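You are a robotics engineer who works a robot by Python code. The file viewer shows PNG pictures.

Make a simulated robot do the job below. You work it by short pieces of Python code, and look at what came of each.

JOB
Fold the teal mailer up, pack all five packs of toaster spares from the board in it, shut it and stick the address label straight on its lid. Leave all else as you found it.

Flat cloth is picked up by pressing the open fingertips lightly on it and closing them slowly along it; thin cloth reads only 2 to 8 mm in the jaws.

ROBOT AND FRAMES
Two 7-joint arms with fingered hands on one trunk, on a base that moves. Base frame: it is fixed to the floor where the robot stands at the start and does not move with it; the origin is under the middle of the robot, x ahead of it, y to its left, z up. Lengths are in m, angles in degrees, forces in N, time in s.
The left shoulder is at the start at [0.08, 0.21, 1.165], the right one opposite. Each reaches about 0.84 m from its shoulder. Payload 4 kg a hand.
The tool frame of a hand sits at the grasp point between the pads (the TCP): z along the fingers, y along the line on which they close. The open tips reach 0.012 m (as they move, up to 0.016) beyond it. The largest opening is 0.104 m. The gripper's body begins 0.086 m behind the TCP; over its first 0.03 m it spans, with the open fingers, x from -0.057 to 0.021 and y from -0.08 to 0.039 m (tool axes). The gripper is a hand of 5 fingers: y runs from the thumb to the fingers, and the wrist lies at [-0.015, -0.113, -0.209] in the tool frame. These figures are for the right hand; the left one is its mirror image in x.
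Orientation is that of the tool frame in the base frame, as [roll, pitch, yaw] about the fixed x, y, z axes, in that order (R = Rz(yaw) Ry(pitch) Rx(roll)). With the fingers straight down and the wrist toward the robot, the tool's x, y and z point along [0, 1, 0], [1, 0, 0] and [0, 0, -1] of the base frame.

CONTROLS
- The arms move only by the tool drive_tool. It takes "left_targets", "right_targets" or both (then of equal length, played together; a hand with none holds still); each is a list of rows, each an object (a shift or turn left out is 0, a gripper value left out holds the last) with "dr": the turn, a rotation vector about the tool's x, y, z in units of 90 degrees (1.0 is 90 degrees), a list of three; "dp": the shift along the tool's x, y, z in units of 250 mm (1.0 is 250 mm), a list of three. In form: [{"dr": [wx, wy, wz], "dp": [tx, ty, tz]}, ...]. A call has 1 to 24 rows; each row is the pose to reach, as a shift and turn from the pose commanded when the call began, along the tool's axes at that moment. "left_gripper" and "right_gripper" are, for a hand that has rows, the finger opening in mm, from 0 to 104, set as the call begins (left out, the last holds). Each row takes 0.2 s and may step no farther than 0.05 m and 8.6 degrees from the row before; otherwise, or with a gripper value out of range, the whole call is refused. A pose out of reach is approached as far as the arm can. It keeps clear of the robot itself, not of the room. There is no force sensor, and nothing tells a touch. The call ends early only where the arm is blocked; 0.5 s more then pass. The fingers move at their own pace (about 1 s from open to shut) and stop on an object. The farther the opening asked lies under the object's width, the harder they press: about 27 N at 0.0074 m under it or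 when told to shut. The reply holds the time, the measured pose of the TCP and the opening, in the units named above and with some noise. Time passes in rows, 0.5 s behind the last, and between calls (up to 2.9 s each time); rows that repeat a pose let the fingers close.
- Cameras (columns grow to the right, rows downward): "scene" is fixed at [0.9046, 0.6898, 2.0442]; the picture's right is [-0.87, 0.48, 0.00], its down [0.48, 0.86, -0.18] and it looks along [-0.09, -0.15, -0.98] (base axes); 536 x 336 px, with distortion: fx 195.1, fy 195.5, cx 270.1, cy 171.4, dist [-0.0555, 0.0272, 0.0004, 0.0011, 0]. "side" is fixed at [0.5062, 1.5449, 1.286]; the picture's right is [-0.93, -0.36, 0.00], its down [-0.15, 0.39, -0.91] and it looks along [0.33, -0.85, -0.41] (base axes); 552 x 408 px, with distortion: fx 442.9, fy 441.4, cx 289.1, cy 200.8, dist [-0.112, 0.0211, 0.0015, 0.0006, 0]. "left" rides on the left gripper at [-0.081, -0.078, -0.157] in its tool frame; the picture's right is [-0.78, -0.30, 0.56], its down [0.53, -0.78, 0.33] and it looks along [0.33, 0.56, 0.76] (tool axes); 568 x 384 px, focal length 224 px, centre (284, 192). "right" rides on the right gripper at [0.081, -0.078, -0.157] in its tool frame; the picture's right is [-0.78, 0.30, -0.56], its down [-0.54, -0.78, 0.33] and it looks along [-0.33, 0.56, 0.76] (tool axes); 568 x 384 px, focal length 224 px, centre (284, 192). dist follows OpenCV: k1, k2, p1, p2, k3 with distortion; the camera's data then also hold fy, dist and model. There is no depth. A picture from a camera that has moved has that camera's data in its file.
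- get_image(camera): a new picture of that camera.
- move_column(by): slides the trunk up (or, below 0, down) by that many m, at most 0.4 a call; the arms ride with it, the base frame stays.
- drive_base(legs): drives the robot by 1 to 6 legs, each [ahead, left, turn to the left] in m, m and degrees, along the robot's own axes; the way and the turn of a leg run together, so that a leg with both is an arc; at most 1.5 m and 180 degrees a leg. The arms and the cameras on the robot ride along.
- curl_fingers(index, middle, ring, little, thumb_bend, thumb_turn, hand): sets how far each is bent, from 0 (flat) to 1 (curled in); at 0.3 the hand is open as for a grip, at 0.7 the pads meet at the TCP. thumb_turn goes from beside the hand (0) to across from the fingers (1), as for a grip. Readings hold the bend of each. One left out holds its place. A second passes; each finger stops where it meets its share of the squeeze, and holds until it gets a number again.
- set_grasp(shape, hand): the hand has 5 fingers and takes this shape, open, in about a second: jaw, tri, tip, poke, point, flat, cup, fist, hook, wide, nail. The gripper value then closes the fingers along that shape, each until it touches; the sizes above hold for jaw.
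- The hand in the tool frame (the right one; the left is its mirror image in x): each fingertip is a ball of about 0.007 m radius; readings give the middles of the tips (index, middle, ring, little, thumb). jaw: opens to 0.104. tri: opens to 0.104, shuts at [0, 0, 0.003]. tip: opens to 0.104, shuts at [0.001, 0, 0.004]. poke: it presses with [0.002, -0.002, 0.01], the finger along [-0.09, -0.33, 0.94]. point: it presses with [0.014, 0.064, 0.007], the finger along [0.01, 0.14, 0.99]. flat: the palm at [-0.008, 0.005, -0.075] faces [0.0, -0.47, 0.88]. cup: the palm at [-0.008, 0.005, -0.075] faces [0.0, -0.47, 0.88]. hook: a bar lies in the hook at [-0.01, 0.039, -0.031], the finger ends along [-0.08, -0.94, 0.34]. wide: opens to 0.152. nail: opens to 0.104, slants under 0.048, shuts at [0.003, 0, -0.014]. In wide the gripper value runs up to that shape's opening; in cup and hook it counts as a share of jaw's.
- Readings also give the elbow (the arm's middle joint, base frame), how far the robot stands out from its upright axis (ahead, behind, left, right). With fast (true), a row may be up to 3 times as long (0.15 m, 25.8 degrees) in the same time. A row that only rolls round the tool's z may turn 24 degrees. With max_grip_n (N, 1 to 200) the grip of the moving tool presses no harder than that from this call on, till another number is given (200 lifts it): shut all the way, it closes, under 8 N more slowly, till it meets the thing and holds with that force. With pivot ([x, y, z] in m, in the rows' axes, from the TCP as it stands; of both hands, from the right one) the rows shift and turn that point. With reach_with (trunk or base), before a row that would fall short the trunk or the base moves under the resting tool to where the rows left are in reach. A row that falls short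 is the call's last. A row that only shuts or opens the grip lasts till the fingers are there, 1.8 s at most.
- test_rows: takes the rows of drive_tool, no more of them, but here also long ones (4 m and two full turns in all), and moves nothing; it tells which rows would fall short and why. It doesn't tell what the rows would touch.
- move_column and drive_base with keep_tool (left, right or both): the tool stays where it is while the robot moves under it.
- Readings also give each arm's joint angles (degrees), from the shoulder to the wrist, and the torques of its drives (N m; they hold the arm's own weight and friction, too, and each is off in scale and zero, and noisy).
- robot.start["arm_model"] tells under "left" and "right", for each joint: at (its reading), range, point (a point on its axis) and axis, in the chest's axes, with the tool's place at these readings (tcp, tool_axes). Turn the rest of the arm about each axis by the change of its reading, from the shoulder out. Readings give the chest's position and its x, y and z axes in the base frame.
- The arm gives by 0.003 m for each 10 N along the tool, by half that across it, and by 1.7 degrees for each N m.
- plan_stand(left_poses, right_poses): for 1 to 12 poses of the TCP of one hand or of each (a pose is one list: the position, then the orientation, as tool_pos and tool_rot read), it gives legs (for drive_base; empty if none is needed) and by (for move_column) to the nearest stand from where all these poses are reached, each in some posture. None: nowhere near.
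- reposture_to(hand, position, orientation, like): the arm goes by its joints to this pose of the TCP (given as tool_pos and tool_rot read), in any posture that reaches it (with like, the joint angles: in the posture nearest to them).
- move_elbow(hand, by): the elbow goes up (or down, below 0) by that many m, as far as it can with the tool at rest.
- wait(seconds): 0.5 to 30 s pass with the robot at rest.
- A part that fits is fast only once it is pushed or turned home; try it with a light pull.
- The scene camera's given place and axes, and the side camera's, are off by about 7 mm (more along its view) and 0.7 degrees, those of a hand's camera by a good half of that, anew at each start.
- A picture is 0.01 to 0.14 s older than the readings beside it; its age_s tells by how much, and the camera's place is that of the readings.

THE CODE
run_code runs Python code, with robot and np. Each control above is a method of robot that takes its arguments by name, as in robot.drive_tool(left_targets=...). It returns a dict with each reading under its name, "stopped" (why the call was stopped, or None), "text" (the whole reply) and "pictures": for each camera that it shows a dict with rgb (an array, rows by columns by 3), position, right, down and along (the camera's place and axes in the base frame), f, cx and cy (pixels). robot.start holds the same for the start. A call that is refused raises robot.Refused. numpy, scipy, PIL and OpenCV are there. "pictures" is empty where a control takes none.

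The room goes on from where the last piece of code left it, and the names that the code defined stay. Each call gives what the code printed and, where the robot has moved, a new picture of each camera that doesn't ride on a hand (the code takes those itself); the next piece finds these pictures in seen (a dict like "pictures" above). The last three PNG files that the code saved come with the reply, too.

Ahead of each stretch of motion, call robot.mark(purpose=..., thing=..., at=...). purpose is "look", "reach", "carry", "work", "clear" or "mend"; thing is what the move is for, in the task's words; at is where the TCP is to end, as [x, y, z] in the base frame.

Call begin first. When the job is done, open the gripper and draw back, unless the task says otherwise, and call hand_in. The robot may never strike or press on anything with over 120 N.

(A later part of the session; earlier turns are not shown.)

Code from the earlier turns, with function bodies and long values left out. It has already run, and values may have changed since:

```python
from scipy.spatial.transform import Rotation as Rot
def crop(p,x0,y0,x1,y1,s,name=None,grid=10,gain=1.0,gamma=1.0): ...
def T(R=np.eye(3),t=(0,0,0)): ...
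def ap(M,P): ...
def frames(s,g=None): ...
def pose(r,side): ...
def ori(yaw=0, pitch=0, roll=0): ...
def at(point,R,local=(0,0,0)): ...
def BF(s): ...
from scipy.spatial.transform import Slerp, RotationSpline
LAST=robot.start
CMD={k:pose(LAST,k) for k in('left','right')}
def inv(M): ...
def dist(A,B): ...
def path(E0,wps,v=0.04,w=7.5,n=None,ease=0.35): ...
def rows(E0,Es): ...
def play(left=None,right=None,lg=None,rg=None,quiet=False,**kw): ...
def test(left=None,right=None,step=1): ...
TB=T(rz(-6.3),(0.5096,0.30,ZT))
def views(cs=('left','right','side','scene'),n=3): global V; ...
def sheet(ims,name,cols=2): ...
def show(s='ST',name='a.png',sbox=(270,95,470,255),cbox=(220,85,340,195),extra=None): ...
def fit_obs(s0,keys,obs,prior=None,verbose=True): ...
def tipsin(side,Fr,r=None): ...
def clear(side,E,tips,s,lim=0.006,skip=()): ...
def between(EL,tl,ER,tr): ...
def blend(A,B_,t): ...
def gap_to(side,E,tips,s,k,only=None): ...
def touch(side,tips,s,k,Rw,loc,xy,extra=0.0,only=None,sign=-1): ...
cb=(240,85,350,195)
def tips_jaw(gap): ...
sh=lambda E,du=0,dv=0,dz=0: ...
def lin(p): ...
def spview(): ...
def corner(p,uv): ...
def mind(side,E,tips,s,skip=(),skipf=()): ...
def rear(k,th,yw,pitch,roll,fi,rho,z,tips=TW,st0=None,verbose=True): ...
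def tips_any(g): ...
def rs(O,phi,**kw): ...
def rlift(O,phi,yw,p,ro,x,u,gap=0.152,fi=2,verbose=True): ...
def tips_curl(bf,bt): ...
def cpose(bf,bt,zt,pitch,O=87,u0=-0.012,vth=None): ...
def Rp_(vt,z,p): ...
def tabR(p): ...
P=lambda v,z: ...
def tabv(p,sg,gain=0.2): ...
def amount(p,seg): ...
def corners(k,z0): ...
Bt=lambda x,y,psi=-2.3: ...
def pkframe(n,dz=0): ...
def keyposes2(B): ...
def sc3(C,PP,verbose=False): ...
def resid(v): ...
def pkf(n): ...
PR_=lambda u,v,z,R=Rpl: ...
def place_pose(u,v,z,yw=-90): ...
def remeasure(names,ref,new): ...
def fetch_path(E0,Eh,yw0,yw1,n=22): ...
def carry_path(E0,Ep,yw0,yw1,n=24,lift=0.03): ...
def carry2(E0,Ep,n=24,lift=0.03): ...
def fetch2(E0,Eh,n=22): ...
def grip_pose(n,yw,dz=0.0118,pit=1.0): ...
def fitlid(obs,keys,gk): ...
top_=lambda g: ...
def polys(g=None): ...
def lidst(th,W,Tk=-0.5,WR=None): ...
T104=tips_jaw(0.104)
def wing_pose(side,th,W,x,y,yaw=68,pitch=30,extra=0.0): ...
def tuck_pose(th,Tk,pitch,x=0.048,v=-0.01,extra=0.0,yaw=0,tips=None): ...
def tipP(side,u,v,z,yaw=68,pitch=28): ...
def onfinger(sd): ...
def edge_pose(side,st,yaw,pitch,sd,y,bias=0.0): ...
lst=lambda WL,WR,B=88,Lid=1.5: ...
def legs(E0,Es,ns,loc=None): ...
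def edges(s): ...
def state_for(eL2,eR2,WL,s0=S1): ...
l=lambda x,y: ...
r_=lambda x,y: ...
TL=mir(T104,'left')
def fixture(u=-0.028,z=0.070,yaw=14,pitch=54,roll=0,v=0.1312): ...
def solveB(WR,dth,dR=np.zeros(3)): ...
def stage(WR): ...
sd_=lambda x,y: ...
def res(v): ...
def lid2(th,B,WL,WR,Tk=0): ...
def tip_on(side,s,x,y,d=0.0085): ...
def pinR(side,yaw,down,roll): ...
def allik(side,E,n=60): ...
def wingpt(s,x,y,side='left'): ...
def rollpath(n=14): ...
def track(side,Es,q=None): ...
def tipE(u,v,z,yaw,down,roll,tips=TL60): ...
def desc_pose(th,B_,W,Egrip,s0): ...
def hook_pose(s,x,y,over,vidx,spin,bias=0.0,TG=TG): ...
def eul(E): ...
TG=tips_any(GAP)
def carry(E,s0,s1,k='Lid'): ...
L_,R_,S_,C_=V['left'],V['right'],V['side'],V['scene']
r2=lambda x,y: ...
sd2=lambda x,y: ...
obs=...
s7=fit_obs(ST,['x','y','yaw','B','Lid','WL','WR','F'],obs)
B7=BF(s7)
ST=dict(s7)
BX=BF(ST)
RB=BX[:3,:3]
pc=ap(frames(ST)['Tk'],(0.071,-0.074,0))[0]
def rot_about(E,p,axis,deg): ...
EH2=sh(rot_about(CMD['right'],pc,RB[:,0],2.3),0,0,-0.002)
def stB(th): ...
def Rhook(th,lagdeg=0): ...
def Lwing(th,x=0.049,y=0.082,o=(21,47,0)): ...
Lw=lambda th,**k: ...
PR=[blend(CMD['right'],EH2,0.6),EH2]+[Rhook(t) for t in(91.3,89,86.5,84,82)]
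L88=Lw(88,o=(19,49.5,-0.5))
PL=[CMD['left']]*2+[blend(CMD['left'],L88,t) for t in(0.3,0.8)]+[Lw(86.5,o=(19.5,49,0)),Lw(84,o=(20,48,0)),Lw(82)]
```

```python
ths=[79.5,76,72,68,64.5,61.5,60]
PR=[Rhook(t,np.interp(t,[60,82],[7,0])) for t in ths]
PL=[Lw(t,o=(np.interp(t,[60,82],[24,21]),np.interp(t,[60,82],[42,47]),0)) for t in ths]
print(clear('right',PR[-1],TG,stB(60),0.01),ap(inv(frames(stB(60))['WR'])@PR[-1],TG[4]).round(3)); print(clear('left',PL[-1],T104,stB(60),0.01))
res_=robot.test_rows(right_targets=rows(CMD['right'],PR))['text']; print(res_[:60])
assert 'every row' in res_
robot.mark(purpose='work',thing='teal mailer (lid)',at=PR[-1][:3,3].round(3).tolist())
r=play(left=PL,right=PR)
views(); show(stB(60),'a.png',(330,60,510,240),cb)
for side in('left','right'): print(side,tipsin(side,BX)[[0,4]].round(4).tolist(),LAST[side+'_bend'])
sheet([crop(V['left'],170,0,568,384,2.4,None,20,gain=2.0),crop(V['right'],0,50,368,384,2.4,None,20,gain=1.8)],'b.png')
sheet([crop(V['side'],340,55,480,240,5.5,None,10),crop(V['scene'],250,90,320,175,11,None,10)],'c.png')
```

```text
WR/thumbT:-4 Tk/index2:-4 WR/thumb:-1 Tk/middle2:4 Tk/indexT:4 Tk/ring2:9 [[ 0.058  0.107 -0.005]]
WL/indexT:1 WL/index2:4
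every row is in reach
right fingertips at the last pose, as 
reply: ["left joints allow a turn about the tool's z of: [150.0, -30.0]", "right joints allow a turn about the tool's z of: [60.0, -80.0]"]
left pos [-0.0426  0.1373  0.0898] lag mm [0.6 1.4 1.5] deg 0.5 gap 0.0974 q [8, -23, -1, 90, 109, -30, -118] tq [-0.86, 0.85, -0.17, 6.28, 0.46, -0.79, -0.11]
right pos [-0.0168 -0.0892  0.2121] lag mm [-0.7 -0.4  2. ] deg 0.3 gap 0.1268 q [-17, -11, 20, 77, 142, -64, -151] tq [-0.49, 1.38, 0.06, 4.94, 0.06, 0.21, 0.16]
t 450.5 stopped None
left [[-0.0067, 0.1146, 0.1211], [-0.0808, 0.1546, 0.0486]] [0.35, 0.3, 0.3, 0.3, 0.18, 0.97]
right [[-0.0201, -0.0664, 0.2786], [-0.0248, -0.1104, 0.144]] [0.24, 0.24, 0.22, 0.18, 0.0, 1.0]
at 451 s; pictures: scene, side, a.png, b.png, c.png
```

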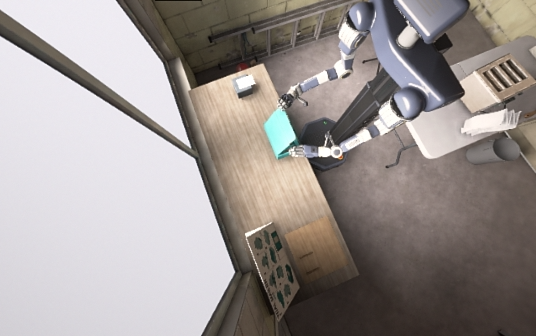

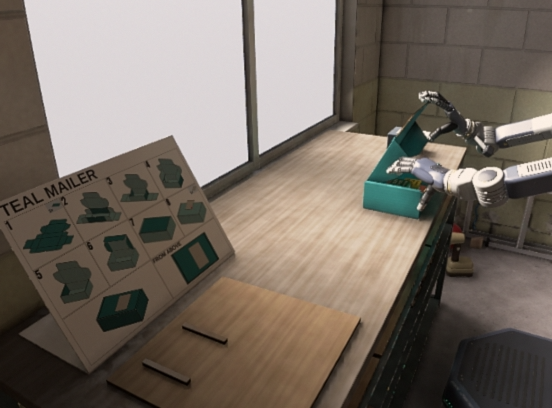

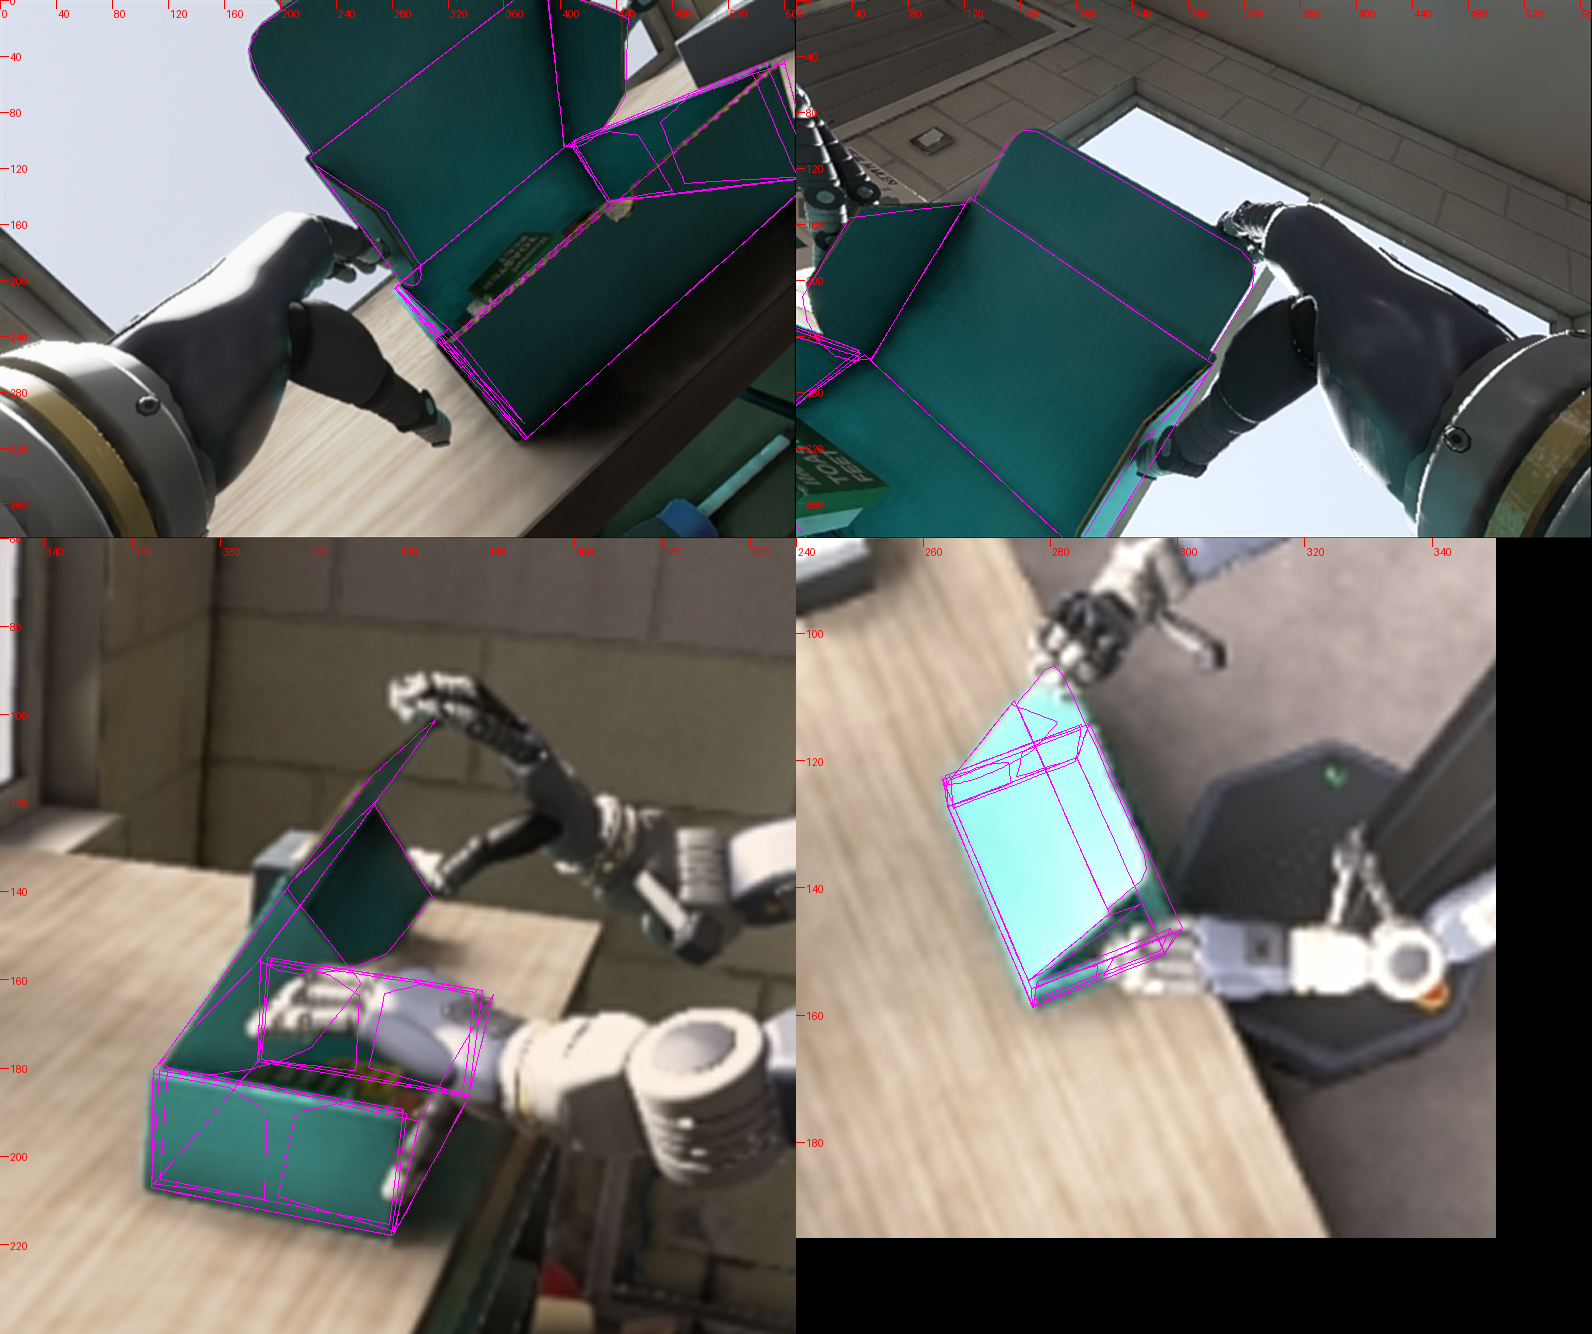

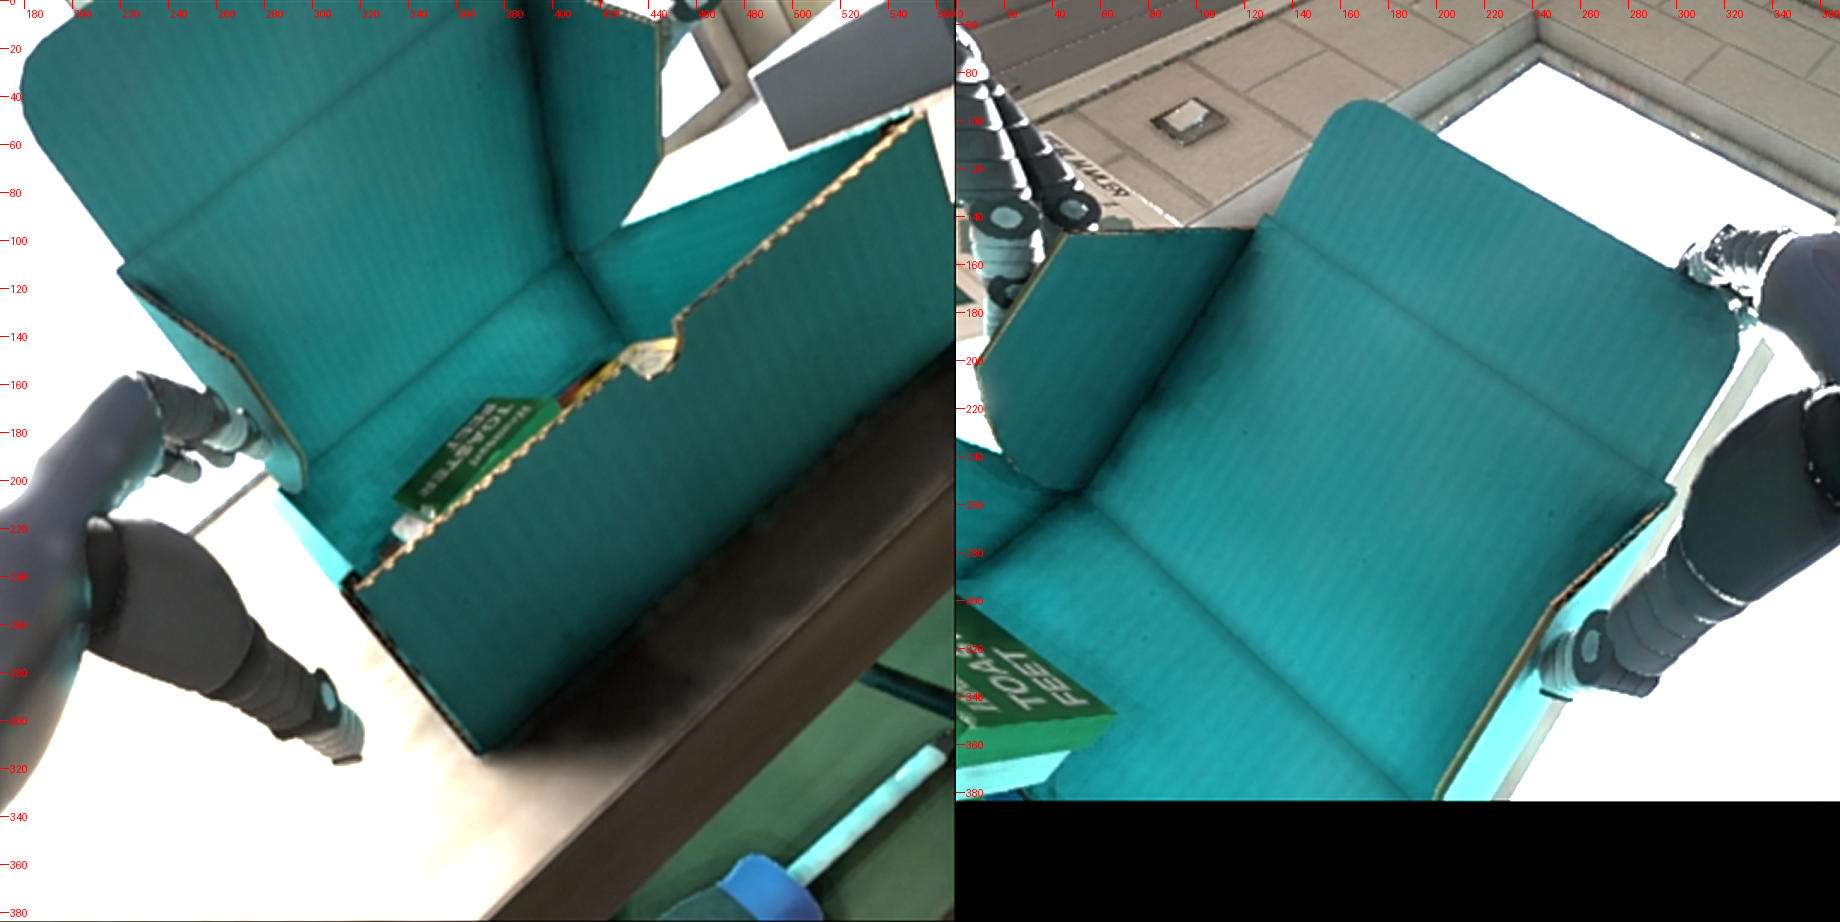

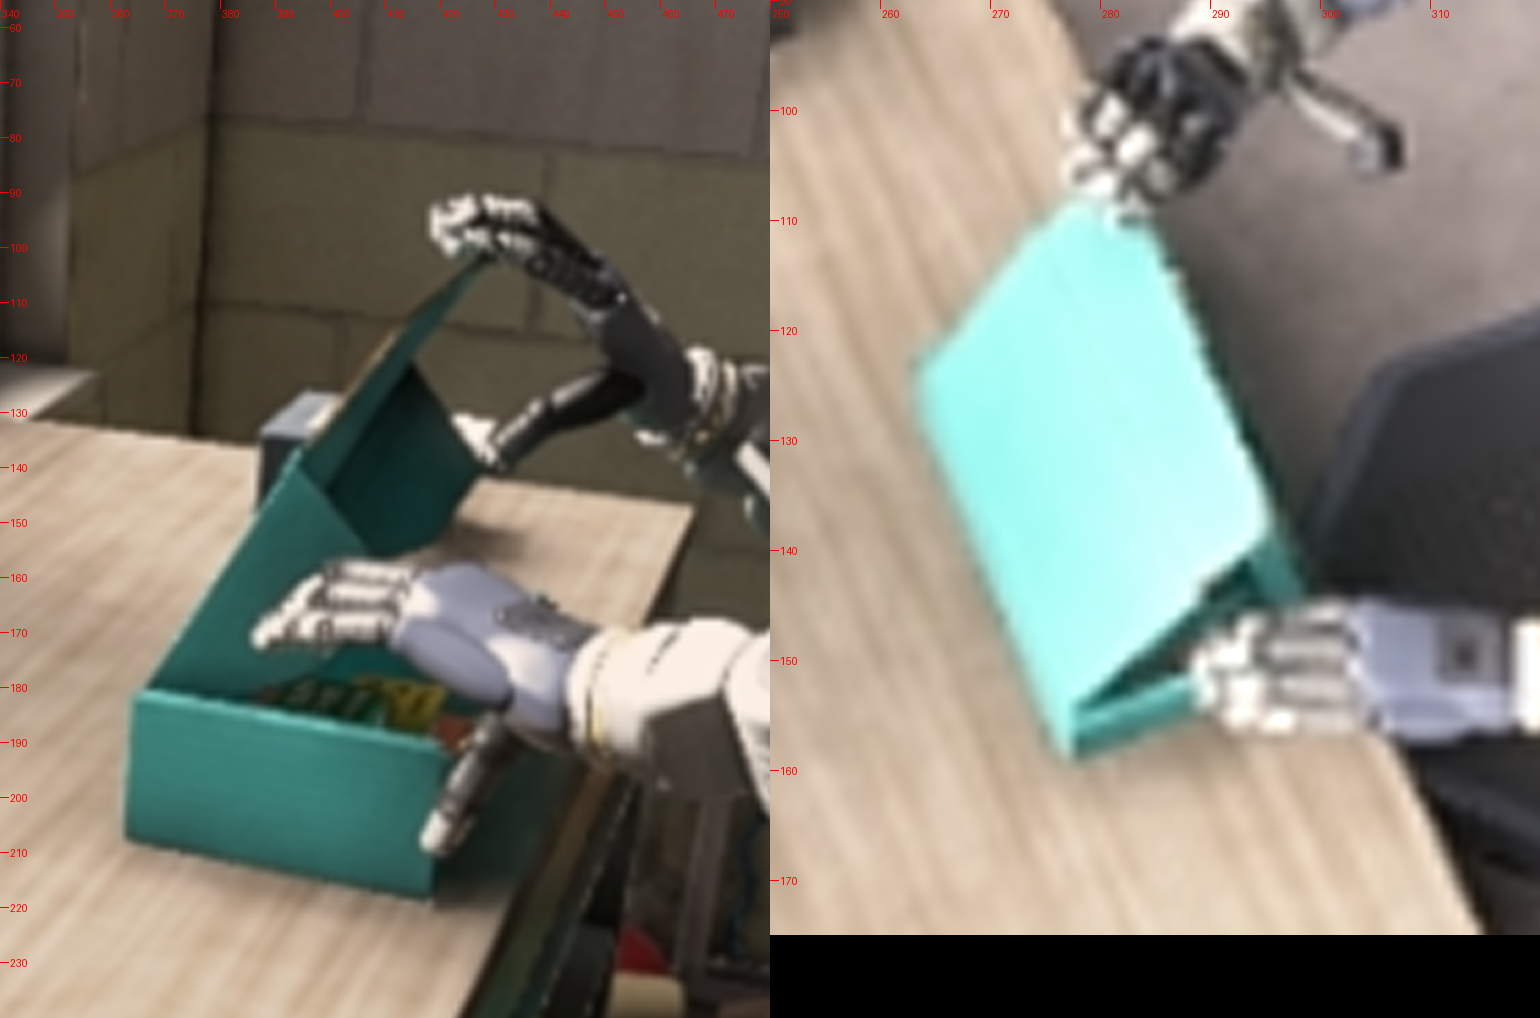

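```python
def sL(th,Tk=0,B=87): return lid2(th,B,90.5,90.5,Tk)
edgeP=lambda s,v:ap(frames(s)['Tk'],(0.071,v,-0.001))[0]
Em=pose(LAST,'right'); pl=ap(inv(Em),edgeP(stB(60),-0.072))[0]; print('edge in tool',pl.round(4),'cmd',ap(inv(CMD['right']),edgeP(stB(60),-0.072)).round(4),eul(Em))
R0=CMD['right'][:3,:3]; R25=RB@ori(14,52)
def Rdesc(th):
    f=np.clip((60-th)/35,0,1); R=Slerp([0,1],Rot.from_matrix([R0,R25]))(f).as_matrix(); s=sL(th)
    E=at(edgeP(s,-0.072),R,pl); n=-frames(s)['Tk'][:3,2]
    if th<50:
        E=T(t=n*0.015-frames(s)['Tk'][:3,0]*0.003*f)@E
        for _ in range(40):
            g,nm,c=gap_to('right',E,TG,s,'Tk',('index','middle','ring'))
            if g<1e-4: break
            E=T(t=-n*g)@E
    else: E=T(t=-frames(s)['Tk'][:3,0]*0.003*(th-50)/10)@E
    return E
for th in(55,50,45,40,32,25):
    E=Rdesc(th); print(th,eul(E),ap(inv(frames(sL(th))['Tk'])@E,TG[:2]).round(3).tolist(),'thumb',ap(inv(BX)@E,TG[4]).round(3),clear('right',E,TG,sL(th),0.012))
def Llid(th,y=0.036,v=0.058,yaw=58,pitch=27,extra=0.0,B=87):
    return touch('left',T104,sL(th,B=B),'Lid',RB@ori(-yaw,pitch),TL[0],(y,v),extra=extra,only=('index','middle','ring','little'))
for th in(25,3):
    E,nm,c=Llid(th); print(th,nm,c.round(3),ap(inv(BX)@E,TL).round(3).tolist(),clear('left',E,T104,sL(th),0.015))
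```

```text
edge in tool [ 0.0072  0.0604 -0.0127] cmd [[ 0.0067  0.0621 -0.0142]] heading 27 down 10 y [0.05 0.28 0.96]
55 heading 25 down 14 y [0.14 0.27 0.95] [[0.068, -0.067, -0.013], [0.066, -0.081, -0.022]] thumb [[-0.051 -0.109  0.133]] Tk/index2:-3 WR/thumbT:-1 Tk/middle2:4 Tk/indexT:5 WR/thumb:8 Tk/ring2:10
50 heading 23 down 18 y [0.22 0.26 0.94] [[0.068, -0.067, -0.013], [0.065, -0.082, -0.021]] thumb [[-0.078 -0.108  0.124]] Tk/index2:-2 Tk/indexT:5 Tk/middle2:5 Tk/ring2:10
45 heading 21 down 22 y [0.3  0.24 0.92] [[0.064, -0.068, -0.018], [0.061, -0.083, -0.024]] thumb [[-0.098 -0.107  0.115]] Tk/index2:0 Tk/middle2:9 Tk/indexT:9
40 heading 19 down 26 y [0.38 0.23 0.9 ] [[0.062, -0.068, -0.016], [0.058, -0.084, -0.022]] thumb [[-0.123 -0.105  0.103]] Tk/index2:0 Tk/indexT:8 Tk/middle2:8 Tk/ring2:11
32 heading 16 down 32 y [0.5  0.19 0.85] [[0.059, -0.069, -0.013], [0.054, -0.085, -0.017]] thumb [[-0.158 -0.101  0.083]] Tk/index2:0 Tk/indexT:5 Tk/middle2:8 Tk/middleT:8 Tk/ring2:9 Tk/ringT:12
25 heading 14 down 38 y [0.6  0.15 0.79] [[0.056, -0.07, -0.01], [0.052, -0.086, -0.012]] thumb [[-0.184 -0.096  0.066]] Tk/index2:0 Tk/indexT:1 Tk/middleT:3 Tk/middle2:5 Tk/ring2:6 Tk/ringT:6
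25 indexT [ 0.036  0.058 -0.008] [[0.052, 0.058, 0.103], [0.066, 0.067, 0.102], [0.08, 0.076, 0.106], [0.087, 0.094, 0.121], [0.0, 0.151, 0.049]] Lid/indexT:0 Lid/index2:5 Lid/middleT:5 Lid/middle2:12 Lid/ringT:15
3 middleT [ 0.021  0.067 -0.009] [[0.045, 0.058, 0.09], [0.06, 0.067, 0.089], [0.074, 0.076, 0.093], [0.08, 0.094, 0.109], [-0.006, 0.151, 0.037]] Lid/middleT:0 Lid/indexT:0 Lid/ringT:5 B/ringT:7 Lid/index2:7 Lid/middle2:9 Lid/ring2:12
at 451 s; pictures: none, as the robot has not moved
```

```python
ths=[58,54.5,50.5,46,41.5,37,33,29.5,26.5,25]
PR=[Rdesc(t) for t in ths]
La=tipP('left',-0.002,0.137,0.130,31,40); Lb=tipP('left',0.035,0.125,0.158,45,32); Lc=tipP('left',0.052,0.072,0.132,56,28); Ld=Llid(25)[0]
PL=path(CMD['left'],[La,Lb,Lc,Ld],v=[0.02,0.025,0.025,0.014],n=len(ths)+1)
PR2=PR+[PR[-1]]*(len(PL)-len(PR)); th2=ths+[25]*(len(PL)-len(PR))
for t,EL,ER in zip(th2,PL,PR2): print(t,ap(inv(BX)@EL,TL[[0,4]]).round(3).tolist(),clear('left',EL,T104,sL(t+3),0.01),'|',between(EL,T104,ER,TG))
print([tuple(np.round(dist(a,b),3).tolist()) for a,b in zip([CMD['right']]+PR[:-1],PR)])
test(left=PL,right=PR2)
```

```text
58 [[-0.005, 0.125, 0.126], [-0.083, 0.171, 0.048]] WL/indexT:5 WL/index2:8 | L camera - R camera 212 mm
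54.5 [[-0.004, 0.136, 0.128], [-0.08, 0.186, 0.052]]  | L index1 - R indexT 227 mm
50.5 [[0.003, 0.135, 0.134], [-0.072, 0.192, 0.061]]  | L index1 - R indexT 223 mm
46 [[0.019, 0.131, 0.149], [-0.053, 0.197, 0.081]]  | L index1 - R indexT 216 mm
41.5 [[0.034, 0.125, 0.158], [-0.033, 0.201, 0.096]]  | L index2 - R indexT 215 mm
37 [[0.044, 0.109, 0.152], [-0.019, 0.191, 0.093]]  | L index1 - R indexT 209 mm
33 [[0.051, 0.084, 0.14], [-0.007, 0.171, 0.083]]  | L index1 - R indexT 197 mm
29.5 [[0.052, 0.07, 0.129], [-0.002, 0.161, 0.074]]  | L index1 - R indexT 191 mm
26.5 [[0.052, 0.063, 0.12], [-0.001, 0.155, 0.065]]  | L index1 - R indexT 190 mm
25 [[0.052, 0.059, 0.11], [0.0, 0.152, 0.057]] Lid/indexT:5 Lid/index2:10 | L index1 - R indexT 190 mm
25 [[0.052, 0.058, 0.103], [0.0, 0.151, 0.049]] Lid/indexT:-2 Lid/index2:3 Lid/middleT:4 | L index1 - R indexT 190 mm
[(0.009, 2.011), (0.017, 3.519), (0.019, 4.022), (0.016, 4.525), (0.021, 4.525), (0.021, 4.525), (0.018, 4.022), (0.015, 3.519), (0.013, 3.016), (0.006, 1.508)]
left every row is in reach
left fingertips at the last pose, as now bent (base frame): [[0.68, 0.383, 0.859], [0.698, 0.385, 0.862], [0.713, 0.394, 0.865], [0.721, 0.41, 0.882], [0.643, 0.476, 0.81]]
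right every row is in reach
right fingertips at the last pose, as now bent (base frame): [[0.515, 0.268, 0.938], [0.518, 0.251, 0.937], [0.519, 0.235, 0.94], [0.502, 0.216, 0.948], [0.43, 0.25, 0.827]]
at 453 s; pictures: scene, side
```

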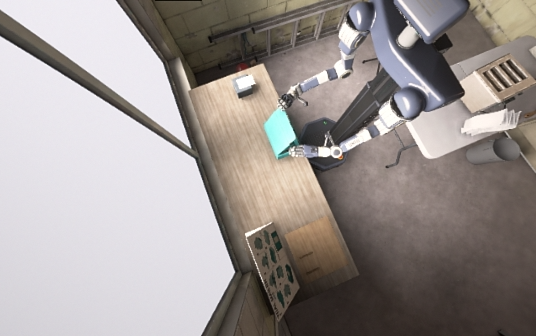

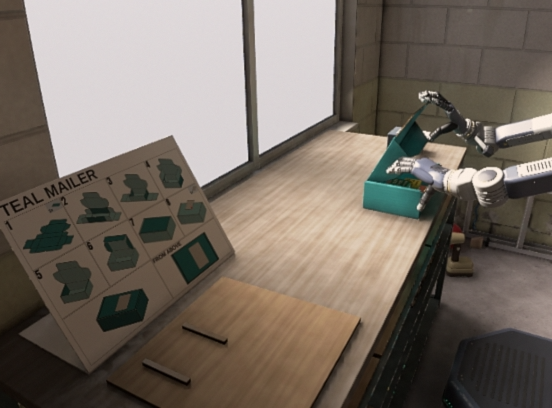

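```python
robot.mark(purpose='work',thing='teal mailer (lid)',at=PR[-1][:3,3].round(3).tolist())
r=play(left=PL,right=PR2)
views(); show(sL(25),'a.png',(330,80,510,260),cb)
for side in('left','right'): print(side,tipsin(side,BX)[[0,1,4]].round(4).tolist(),LAST[side+'_bend'])
sheet([crop(V['left'],170,0,568,384,2.4,None,20,gain=1.6),crop(V['right'],0,0,368,384,2.4,None,20,gain=1.8)],'b.png')
sheet([crop(V['side'],340,100,490,240,5.5,None,10),crop(V['scene'],250,95,325,175,10,None,10)],'c.png')
```

```text
reply: ["left joints allow a turn about the tool's z of: [120.0, -50.0]", "right joints allow a turn about the tool's z of: [0.0, -240.0]"]
left pos [0.0263 0.1066 0.0779] lag mm [-1.8 -0.3 -0.5] deg 0.3 gap 0.1 q [-5, 10, 19, 72, 62, -67, -88] tq [-0.73, 7.26, 0.71, 5.41, 1.2, 0.07, -0.17]
right pos [-0.1386 -0.0868  0.1186] lag mm [ 0.4 -1.3 -0.7] deg 0.3 gap 0.1257 q [21, -42, -9, 94, 133, -44, -149] tq [-0.58, -2.97, -0.4, 6.51, 0.33, -1.2, 0.15]
t 455.7 stopped None
left [[0.0494, 0.0584, 0.1021], [0.0642, 0.0665, 0.1008], [-0.0009, 0.1502, 0.0491]] [0.3, 0.3, 0.3, 0.3, 0.18, 0.97]
right [[-0.1016, -0.0713, 0.1764], [-0.0971, -0.088, 0.1756], [-0.1844, -0.0992, 0.0658]] [0.24, 0.24, 0.22, 0.17, 0.0, 1.0]
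at 456 s; pictures: scene, side, a.png, b.png, c.png
```

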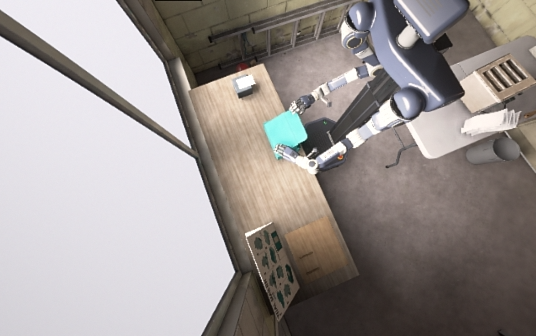

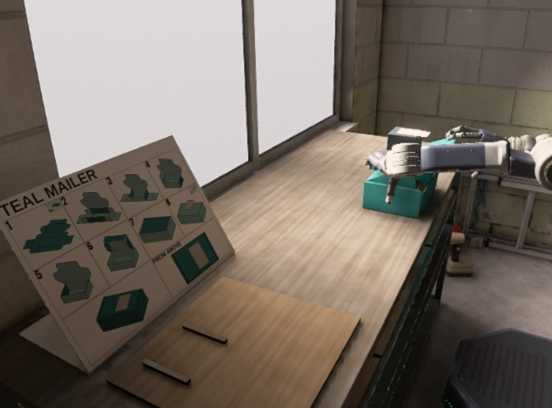

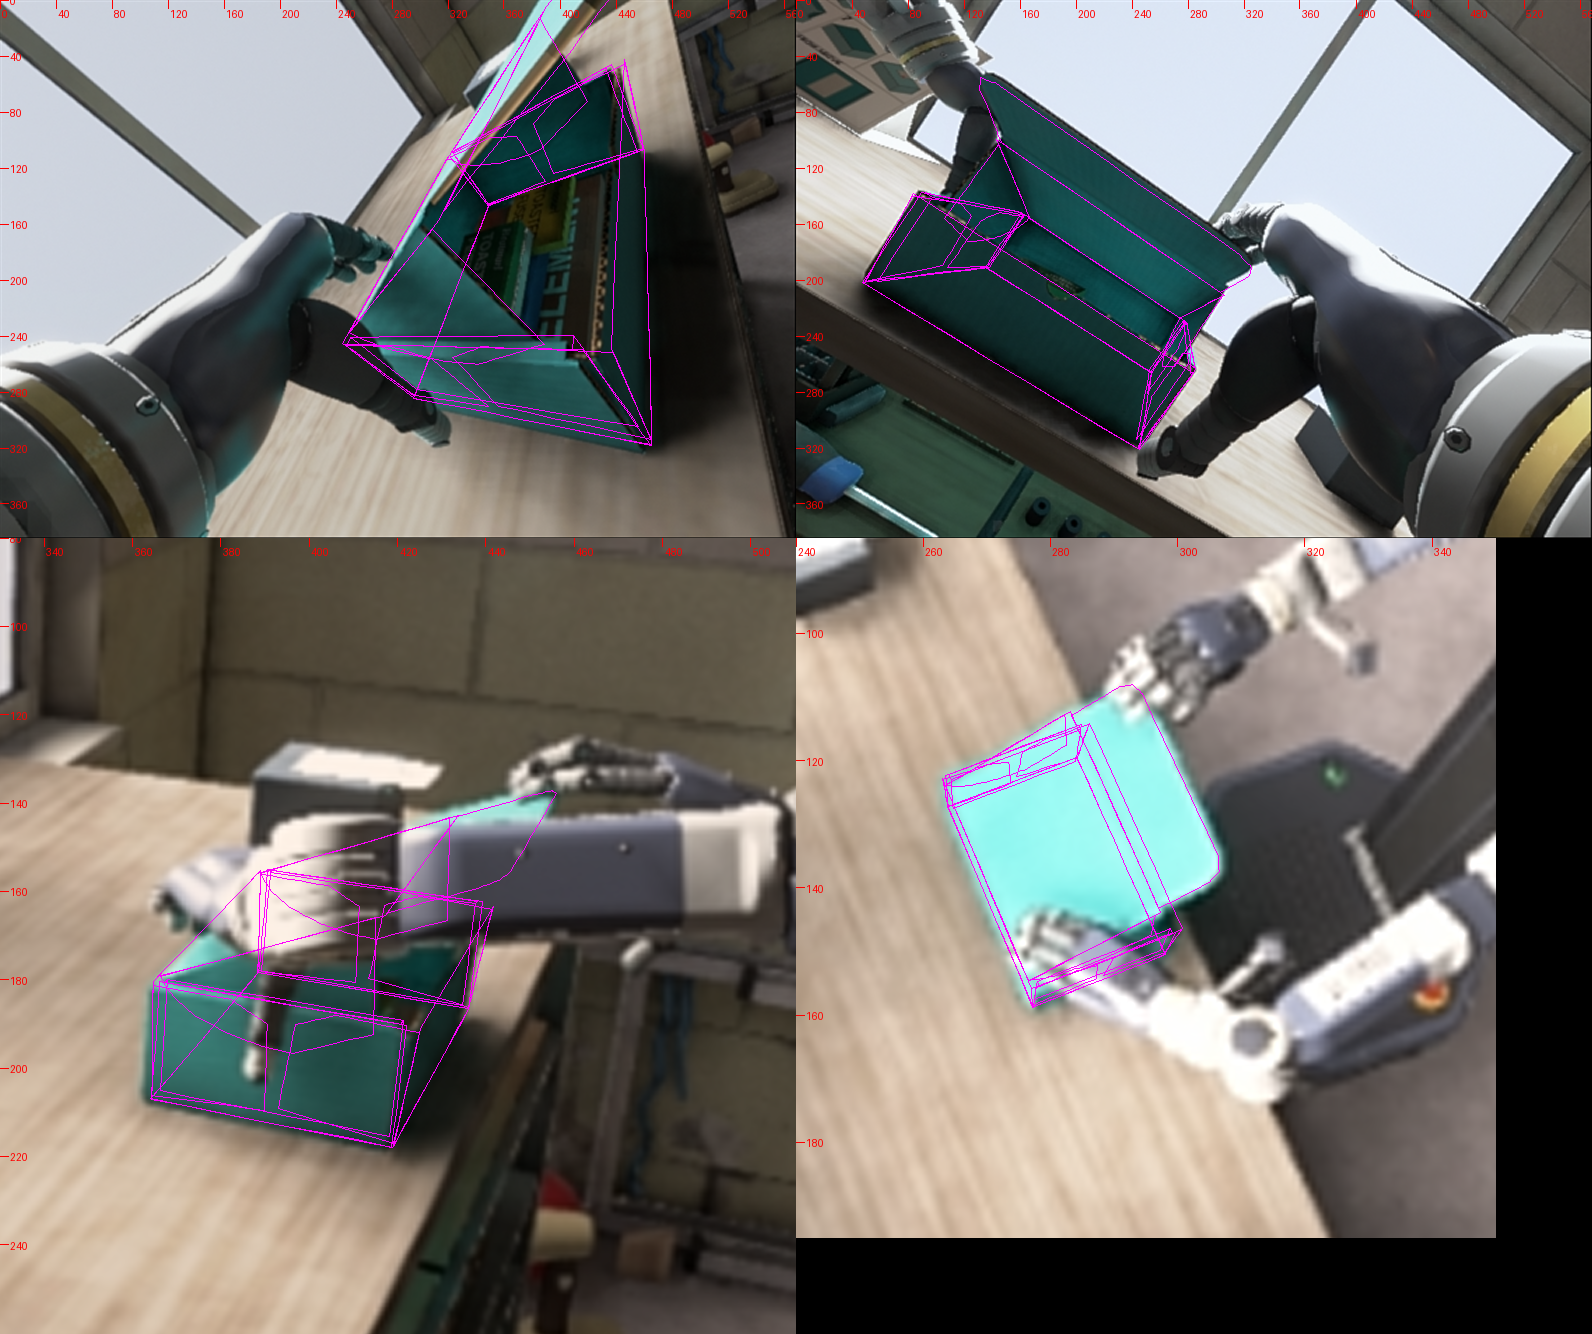

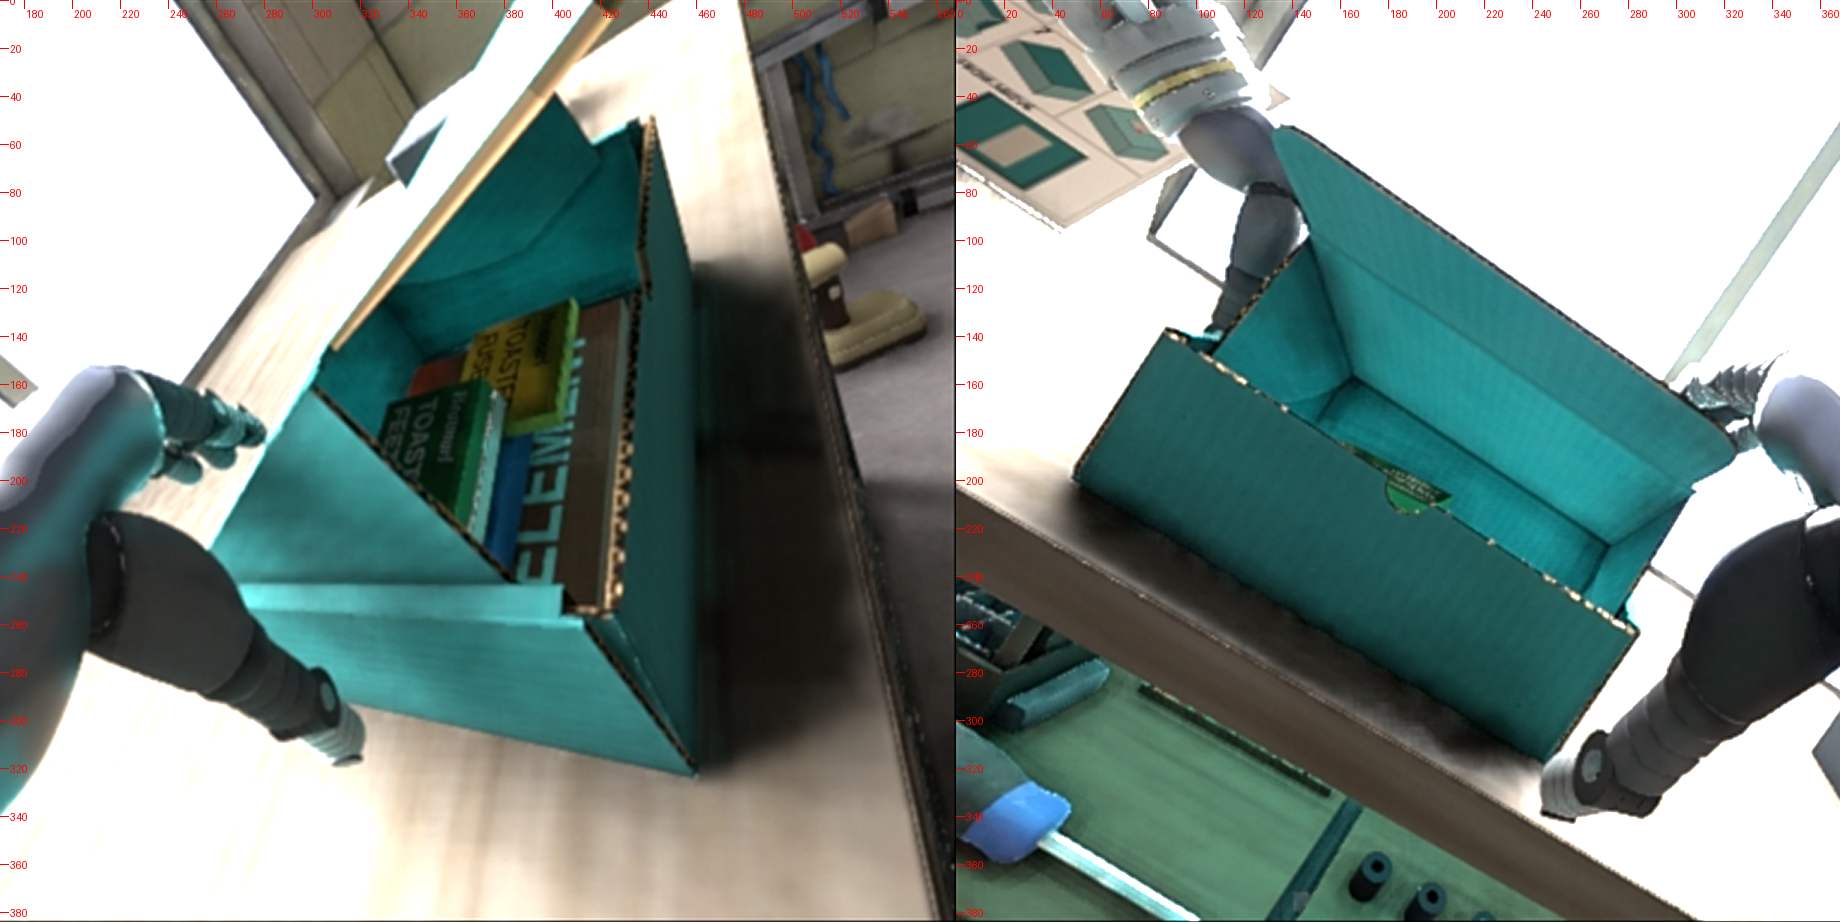

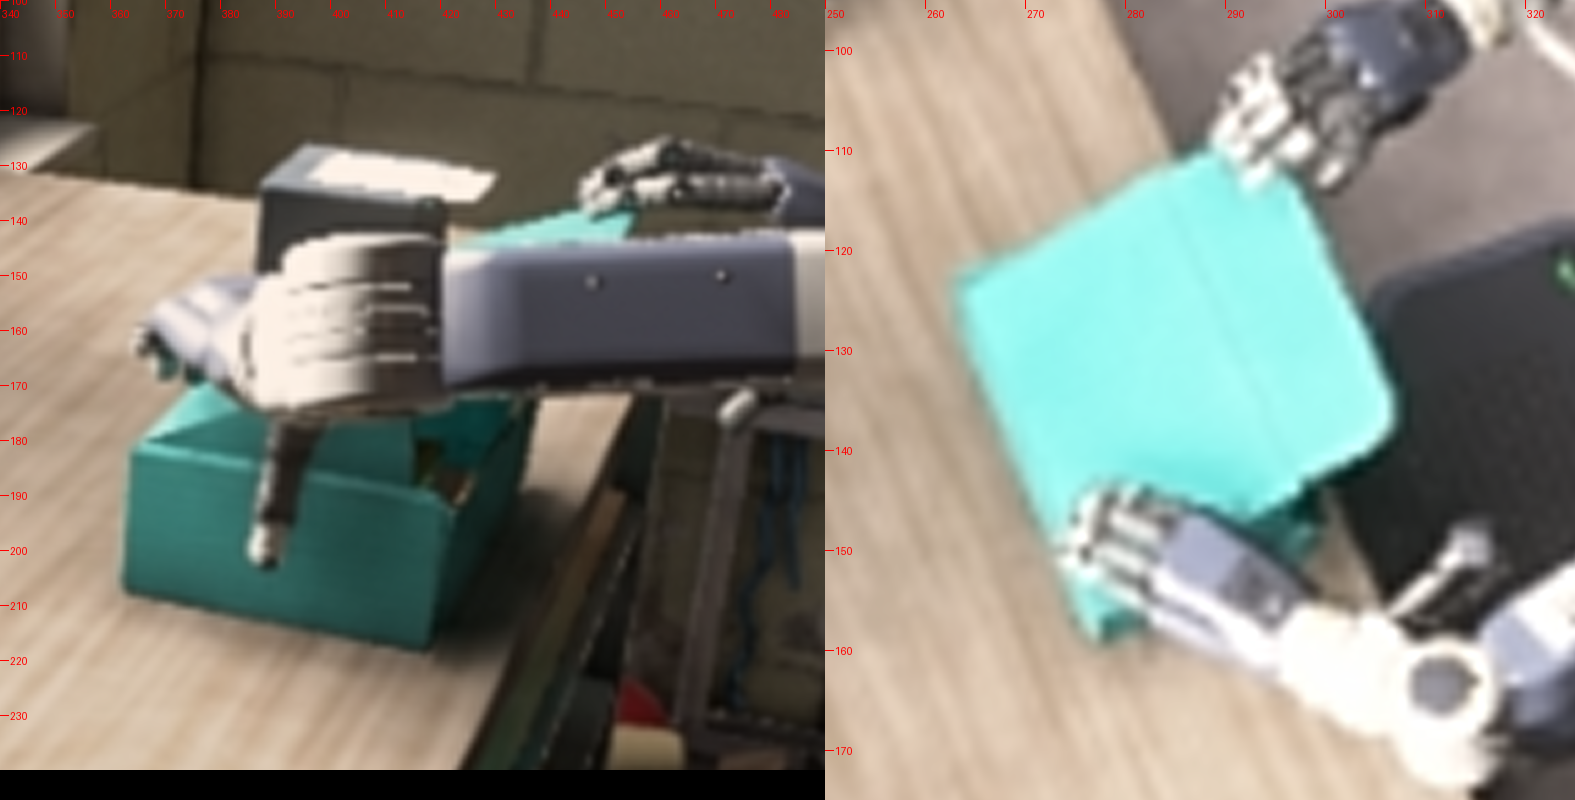

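```python
T0=tips_jaw(0.0)
def beak(th,phi,x,pitch,yaw=14,v=0.012,extra=0.0,B=87):
    return touch('right',T0,sL(th,th+phi,B),'Tk',RB@ori(yaw,pitch),(0,0,0.003),(x,v),extra=extra,only=('index','middle','ring','little','thumb'))
KF=[(6,-6,0.050,22),(3,8,0.050,23),(3.5,25,0.049,27),(7,44,0.047,32),(15,53,0.045,35),(24,60,0.044,37),(30.5,66,0.043,38),(31,74,0.042,39)]
KR=[];KL=[]
for th,phi,x,p in KF:
    E,nm,c=beak(th,phi,x,p); EL=Llid(th,extra=-0.002)[0]; KR.append(E); KL.append(EL); s=sL(th,th+phi)
    print(th,phi,nm,c.round(3),'tcp',ap(inv(BX),E[:3,3])[0].round(3),'edge',ap(inv(BX),edgeP(s,0))[0].round(3),clear('right',E,T0,s,0.008),'|',between(EL,T104,E,T0))
Ra=BX@at((-0.165,-0.06,0.16),ori(15,40),(0,0,0)); Rb=sh(KR[0],-0.012,-0.01,0.035)
PR=path(CMD['right'],[Ra,Rb,KR[0]],v=[0.016,0.02,0.012])
PF=path(KR[0],KR[1:],v=0.009)
print(len(PR),len(PF))
for (q,e,el,wr) in track('right',PR+PF)[::3]: print(q.round().astype(int).tolist(),'%.4f'%e,el.round(2),wr.round(2))
test(right=PR+PF)
```

```text
6 -6 thumbT [ 0.057  0.01  -0.009] tcp [-0.117  0.012  0.116] edge [-0.138 -0.     0.104] Tk/thumbT:0 Tk/indexT:6 Tk/middleT:7 | L forearm - R camera 105 mm
3 8 thumbT [ 0.058  0.01  -0.009] tcp [-0.12   0.012  0.094] edge [-0.139 -0.     0.079] Tk/thumbT:0 Tk/middleT:3 Tk/indexT:4 Tk/ringT:7 | L forearm - R camera 105 mm
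3.5 25 middleT [ 0.04   0.003 -0.009] tcp [-0.118  0.012  0.08 ] edge [-0.133 -0.     0.06 ] Tk/middleT:0 Tk/thumbT:1 Tk/indexT:2 Tk/ringT:2 Tk/middle2:7 | L forearm - R camera 108 mm
7 44 middleT [ 0.039  0.003 -0.009] tcp [-0.111  0.012  0.077] edge [-0.119 -0.     0.049] Tk/middleT:0 Tk/ringT:1 Tk/indexT:3 Tk/thumbT:5 Tk/middle2:5 F/ringT:6 Tk/ring2:7 | L forearm - R camera 114 mm
15 53 middleT [ 0.037  0.003 -0.009] tcp [-0.103  0.012  0.093] edge [-0.107 -0.     0.062] Tk/middleT:0 Tk/ringT:0 Tk/indexT:3 Tk/middle2:4 Tk/ring2:5 Tk/thumbT:7 | L forearm - R camera 114 mm
24 60 ringT [ 0.032 -0.013 -0.008] tcp [-0.092  0.012  0.112] edge [-0.092 -0.     0.079] Tk/ringT:0 Tk/middleT:0 Tk/indexT:4 Tk/middle2:4 Tk/ring2:4 Tk/littleT:7 | L forearm - R camera 113 mm
30.5 66 ringT [ 0.032 -0.013 -0.008] tcp [-0.081  0.012  0.125] edge [-0.078 -0.     0.091] Tk/ringT:0 Tk/middleT:1 Tk/ring2:3 Tk/middle2:3 Tk/indexT:4 Tk/littleT:6 | L index1 - R index2 110 mm
31 74 ringT [ 0.032 -0.013 -0.009] tcp [-0.077  0.012  0.123] edge [-0.068 -0.     0.088] Tk/ringT:0 Tk/middleT:1 Tk/ring2:2 Tk/middle2:3 Tk/indexT:5 Tk/littleT:5 | L index1 - R index2 107 mm
12 13
[20, -45, -9, 99, 131, -40, -147] 0.0000 [-0.62 -0.1   0.34] [-0.37 -0.15  0.18]
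[12, -52, -13, 113, 123, -21, -139] 0.0000 [-0.65 -0.13  0.36] [-0.38 -0.13  0.24]
[-17, -32, -21, 116, 132, 30, -138] 0.0000 [-0.57 -0.24  0.29] [-0.32 -0.07  0.29]
[-18, -23, -23, 111, 138, 38, -141] 0.0002 [-0.54 -0.23  0.26] [-0.29 -0.05  0.29]
[-16, -23, -24, 106, 134, 34, -136] 0.0000 [-0.54 -0.23  0.26] [-0.29 -0.05  0.26]
[-12, -25, -25, 101, 122, 26, -125] 0.0001 [-0.55 -0.22  0.27] [-0.3  -0.05  0.23]
[-7, -26, -26, 95, 83, 17, -89] 0.0000 [-0.55 -0.21  0.27] [-0.31 -0.05  0.2 ]
[-7, -25, -26, 97, 84, 17, -90] 0.0001 [-0.55 -0.2   0.27] [-0.3  -0.06  0.21]
[-6, -23, -26, 97, 83, 16, -89] 0.0001 [-0.54 -0.2   0.27] [-0.29 -0.06  0.21]
right every row is in reach
right fingertips at the last pose, as now bent (base frame): [[0.6, 0.359, 0.931], [0.603, 0.342, 0.93], [0.604, 0.326, 0.933], [0.59, 0.308, 0.946], [0.492, 0.338, 0.843]]
at 456 s; pictures: scene, side
```

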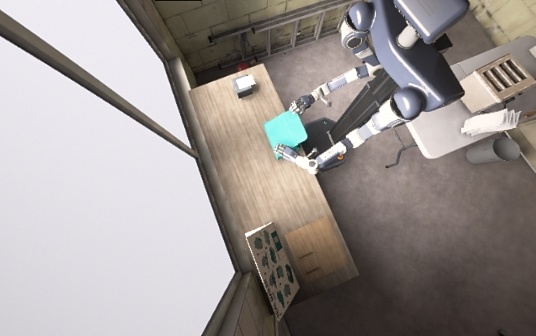

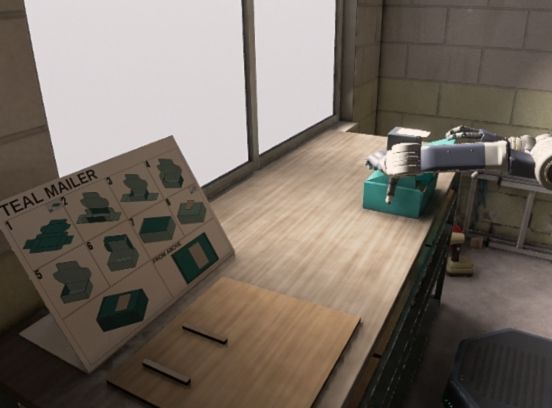

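```python
KF=[(7,-7,0.053,20),(3,8,0.053,22),(3.5,25,0.052,26),(7,44,0.050,32),(15,53,0.048,35),(24,60,0.047,37),(30.5,66,0.046,38),(31,74,0.045,39)]
KR=[beak(th,phi,x,p,yaw=9)[0] for th,phi,x,p in KF]; KL=[Llid(th,extra=-0.002)[0] for th,phi,x,p in KF]
Ra=BX@at((-0.168,-0.062,0.150),ori(13,42),(0,0,0)); Rb=sh(KR[0],-0.02,-0.012,0.036); Rc=sh(KR[0],0,0,0.008)
PR=path(CMD['right'],[Ra,Rb,Rc],v=[0.014,0.02,0.013])
thL=np.interp(np.arange(len(PR)),[0,1,6],[23,20,6])
PL=[Llid(t,extra=-0.002*min(1,(i+1)/3))[0] for i,t in enumerate(thL)]
for i,(E,t) in enumerate(zip(PR,thL)):
    tp=tips_any(max(0,0.126-0.021*(i+0.5))); print(i,'%.0f'%t,ap(inv(BX)@E,tp[[0,4]]).round(3).tolist(),clear('right',E,tp,sL(t+4),0.008))
test(right=PR)
```

```text
0 23 [[-0.11, -0.068, 0.176], [-0.19, -0.094, 0.077]] Tk/indexT:-8 Tk/middleT:-7 Tk/index2:-6 Tk/middle2:-5 Tk/ringT:-4 Tk/ring2:-3
1 20 [[-0.122, -0.065, 0.174], [-0.192, -0.088, 0.094]] Tk/indexT:-3 Tk/middleT:-3 Tk/ringT:1 Tk/middle2:4 Tk/index2:5 Tk/ring2:7
2 17 [[-0.133, -0.059, 0.173], [-0.193, -0.08, 0.111]] Tk/middleT:5 Tk/indexT:8
3 14 [[-0.143, -0.052, 0.169], [-0.191, -0.069, 0.125]] 
4 12 [[-0.146, -0.038, 0.163], [-0.182, -0.052, 0.136]] 
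5 9 [[-0.144, -0.017, 0.157], [-0.165, -0.027, 0.145]] 
6 6 [[-0.137, 0.002, 0.155], [-0.15, -0.006, 0.149]] 
7 6 [[-0.129, 0.01, 0.153], [-0.142, 0.002, 0.149]] 
8 6 [[-0.122, 0.015, 0.146], [-0.135, 0.007, 0.142]] 
9 6 [[-0.117, 0.018, 0.136], [-0.13, 0.01, 0.132]] Tk/thumbT:6
10 6 [[-0.112, 0.019, 0.126], [-0.126, 0.011, 0.122]] Tk/thumbT:-3 Tk/indexT:4 Tk/middleT:4 Tk/thumb:5
right every row is in reach
right fingertips at the last pose, as now bent (base frame): [[0.571, 0.36, 0.916], [0.572, 0.343, 0.915], [0.573, 0.327, 0.919], [0.562, 0.31, 0.936], [0.439, 0.348, 0.869]]
at 456 s; pictures: scene, side
```

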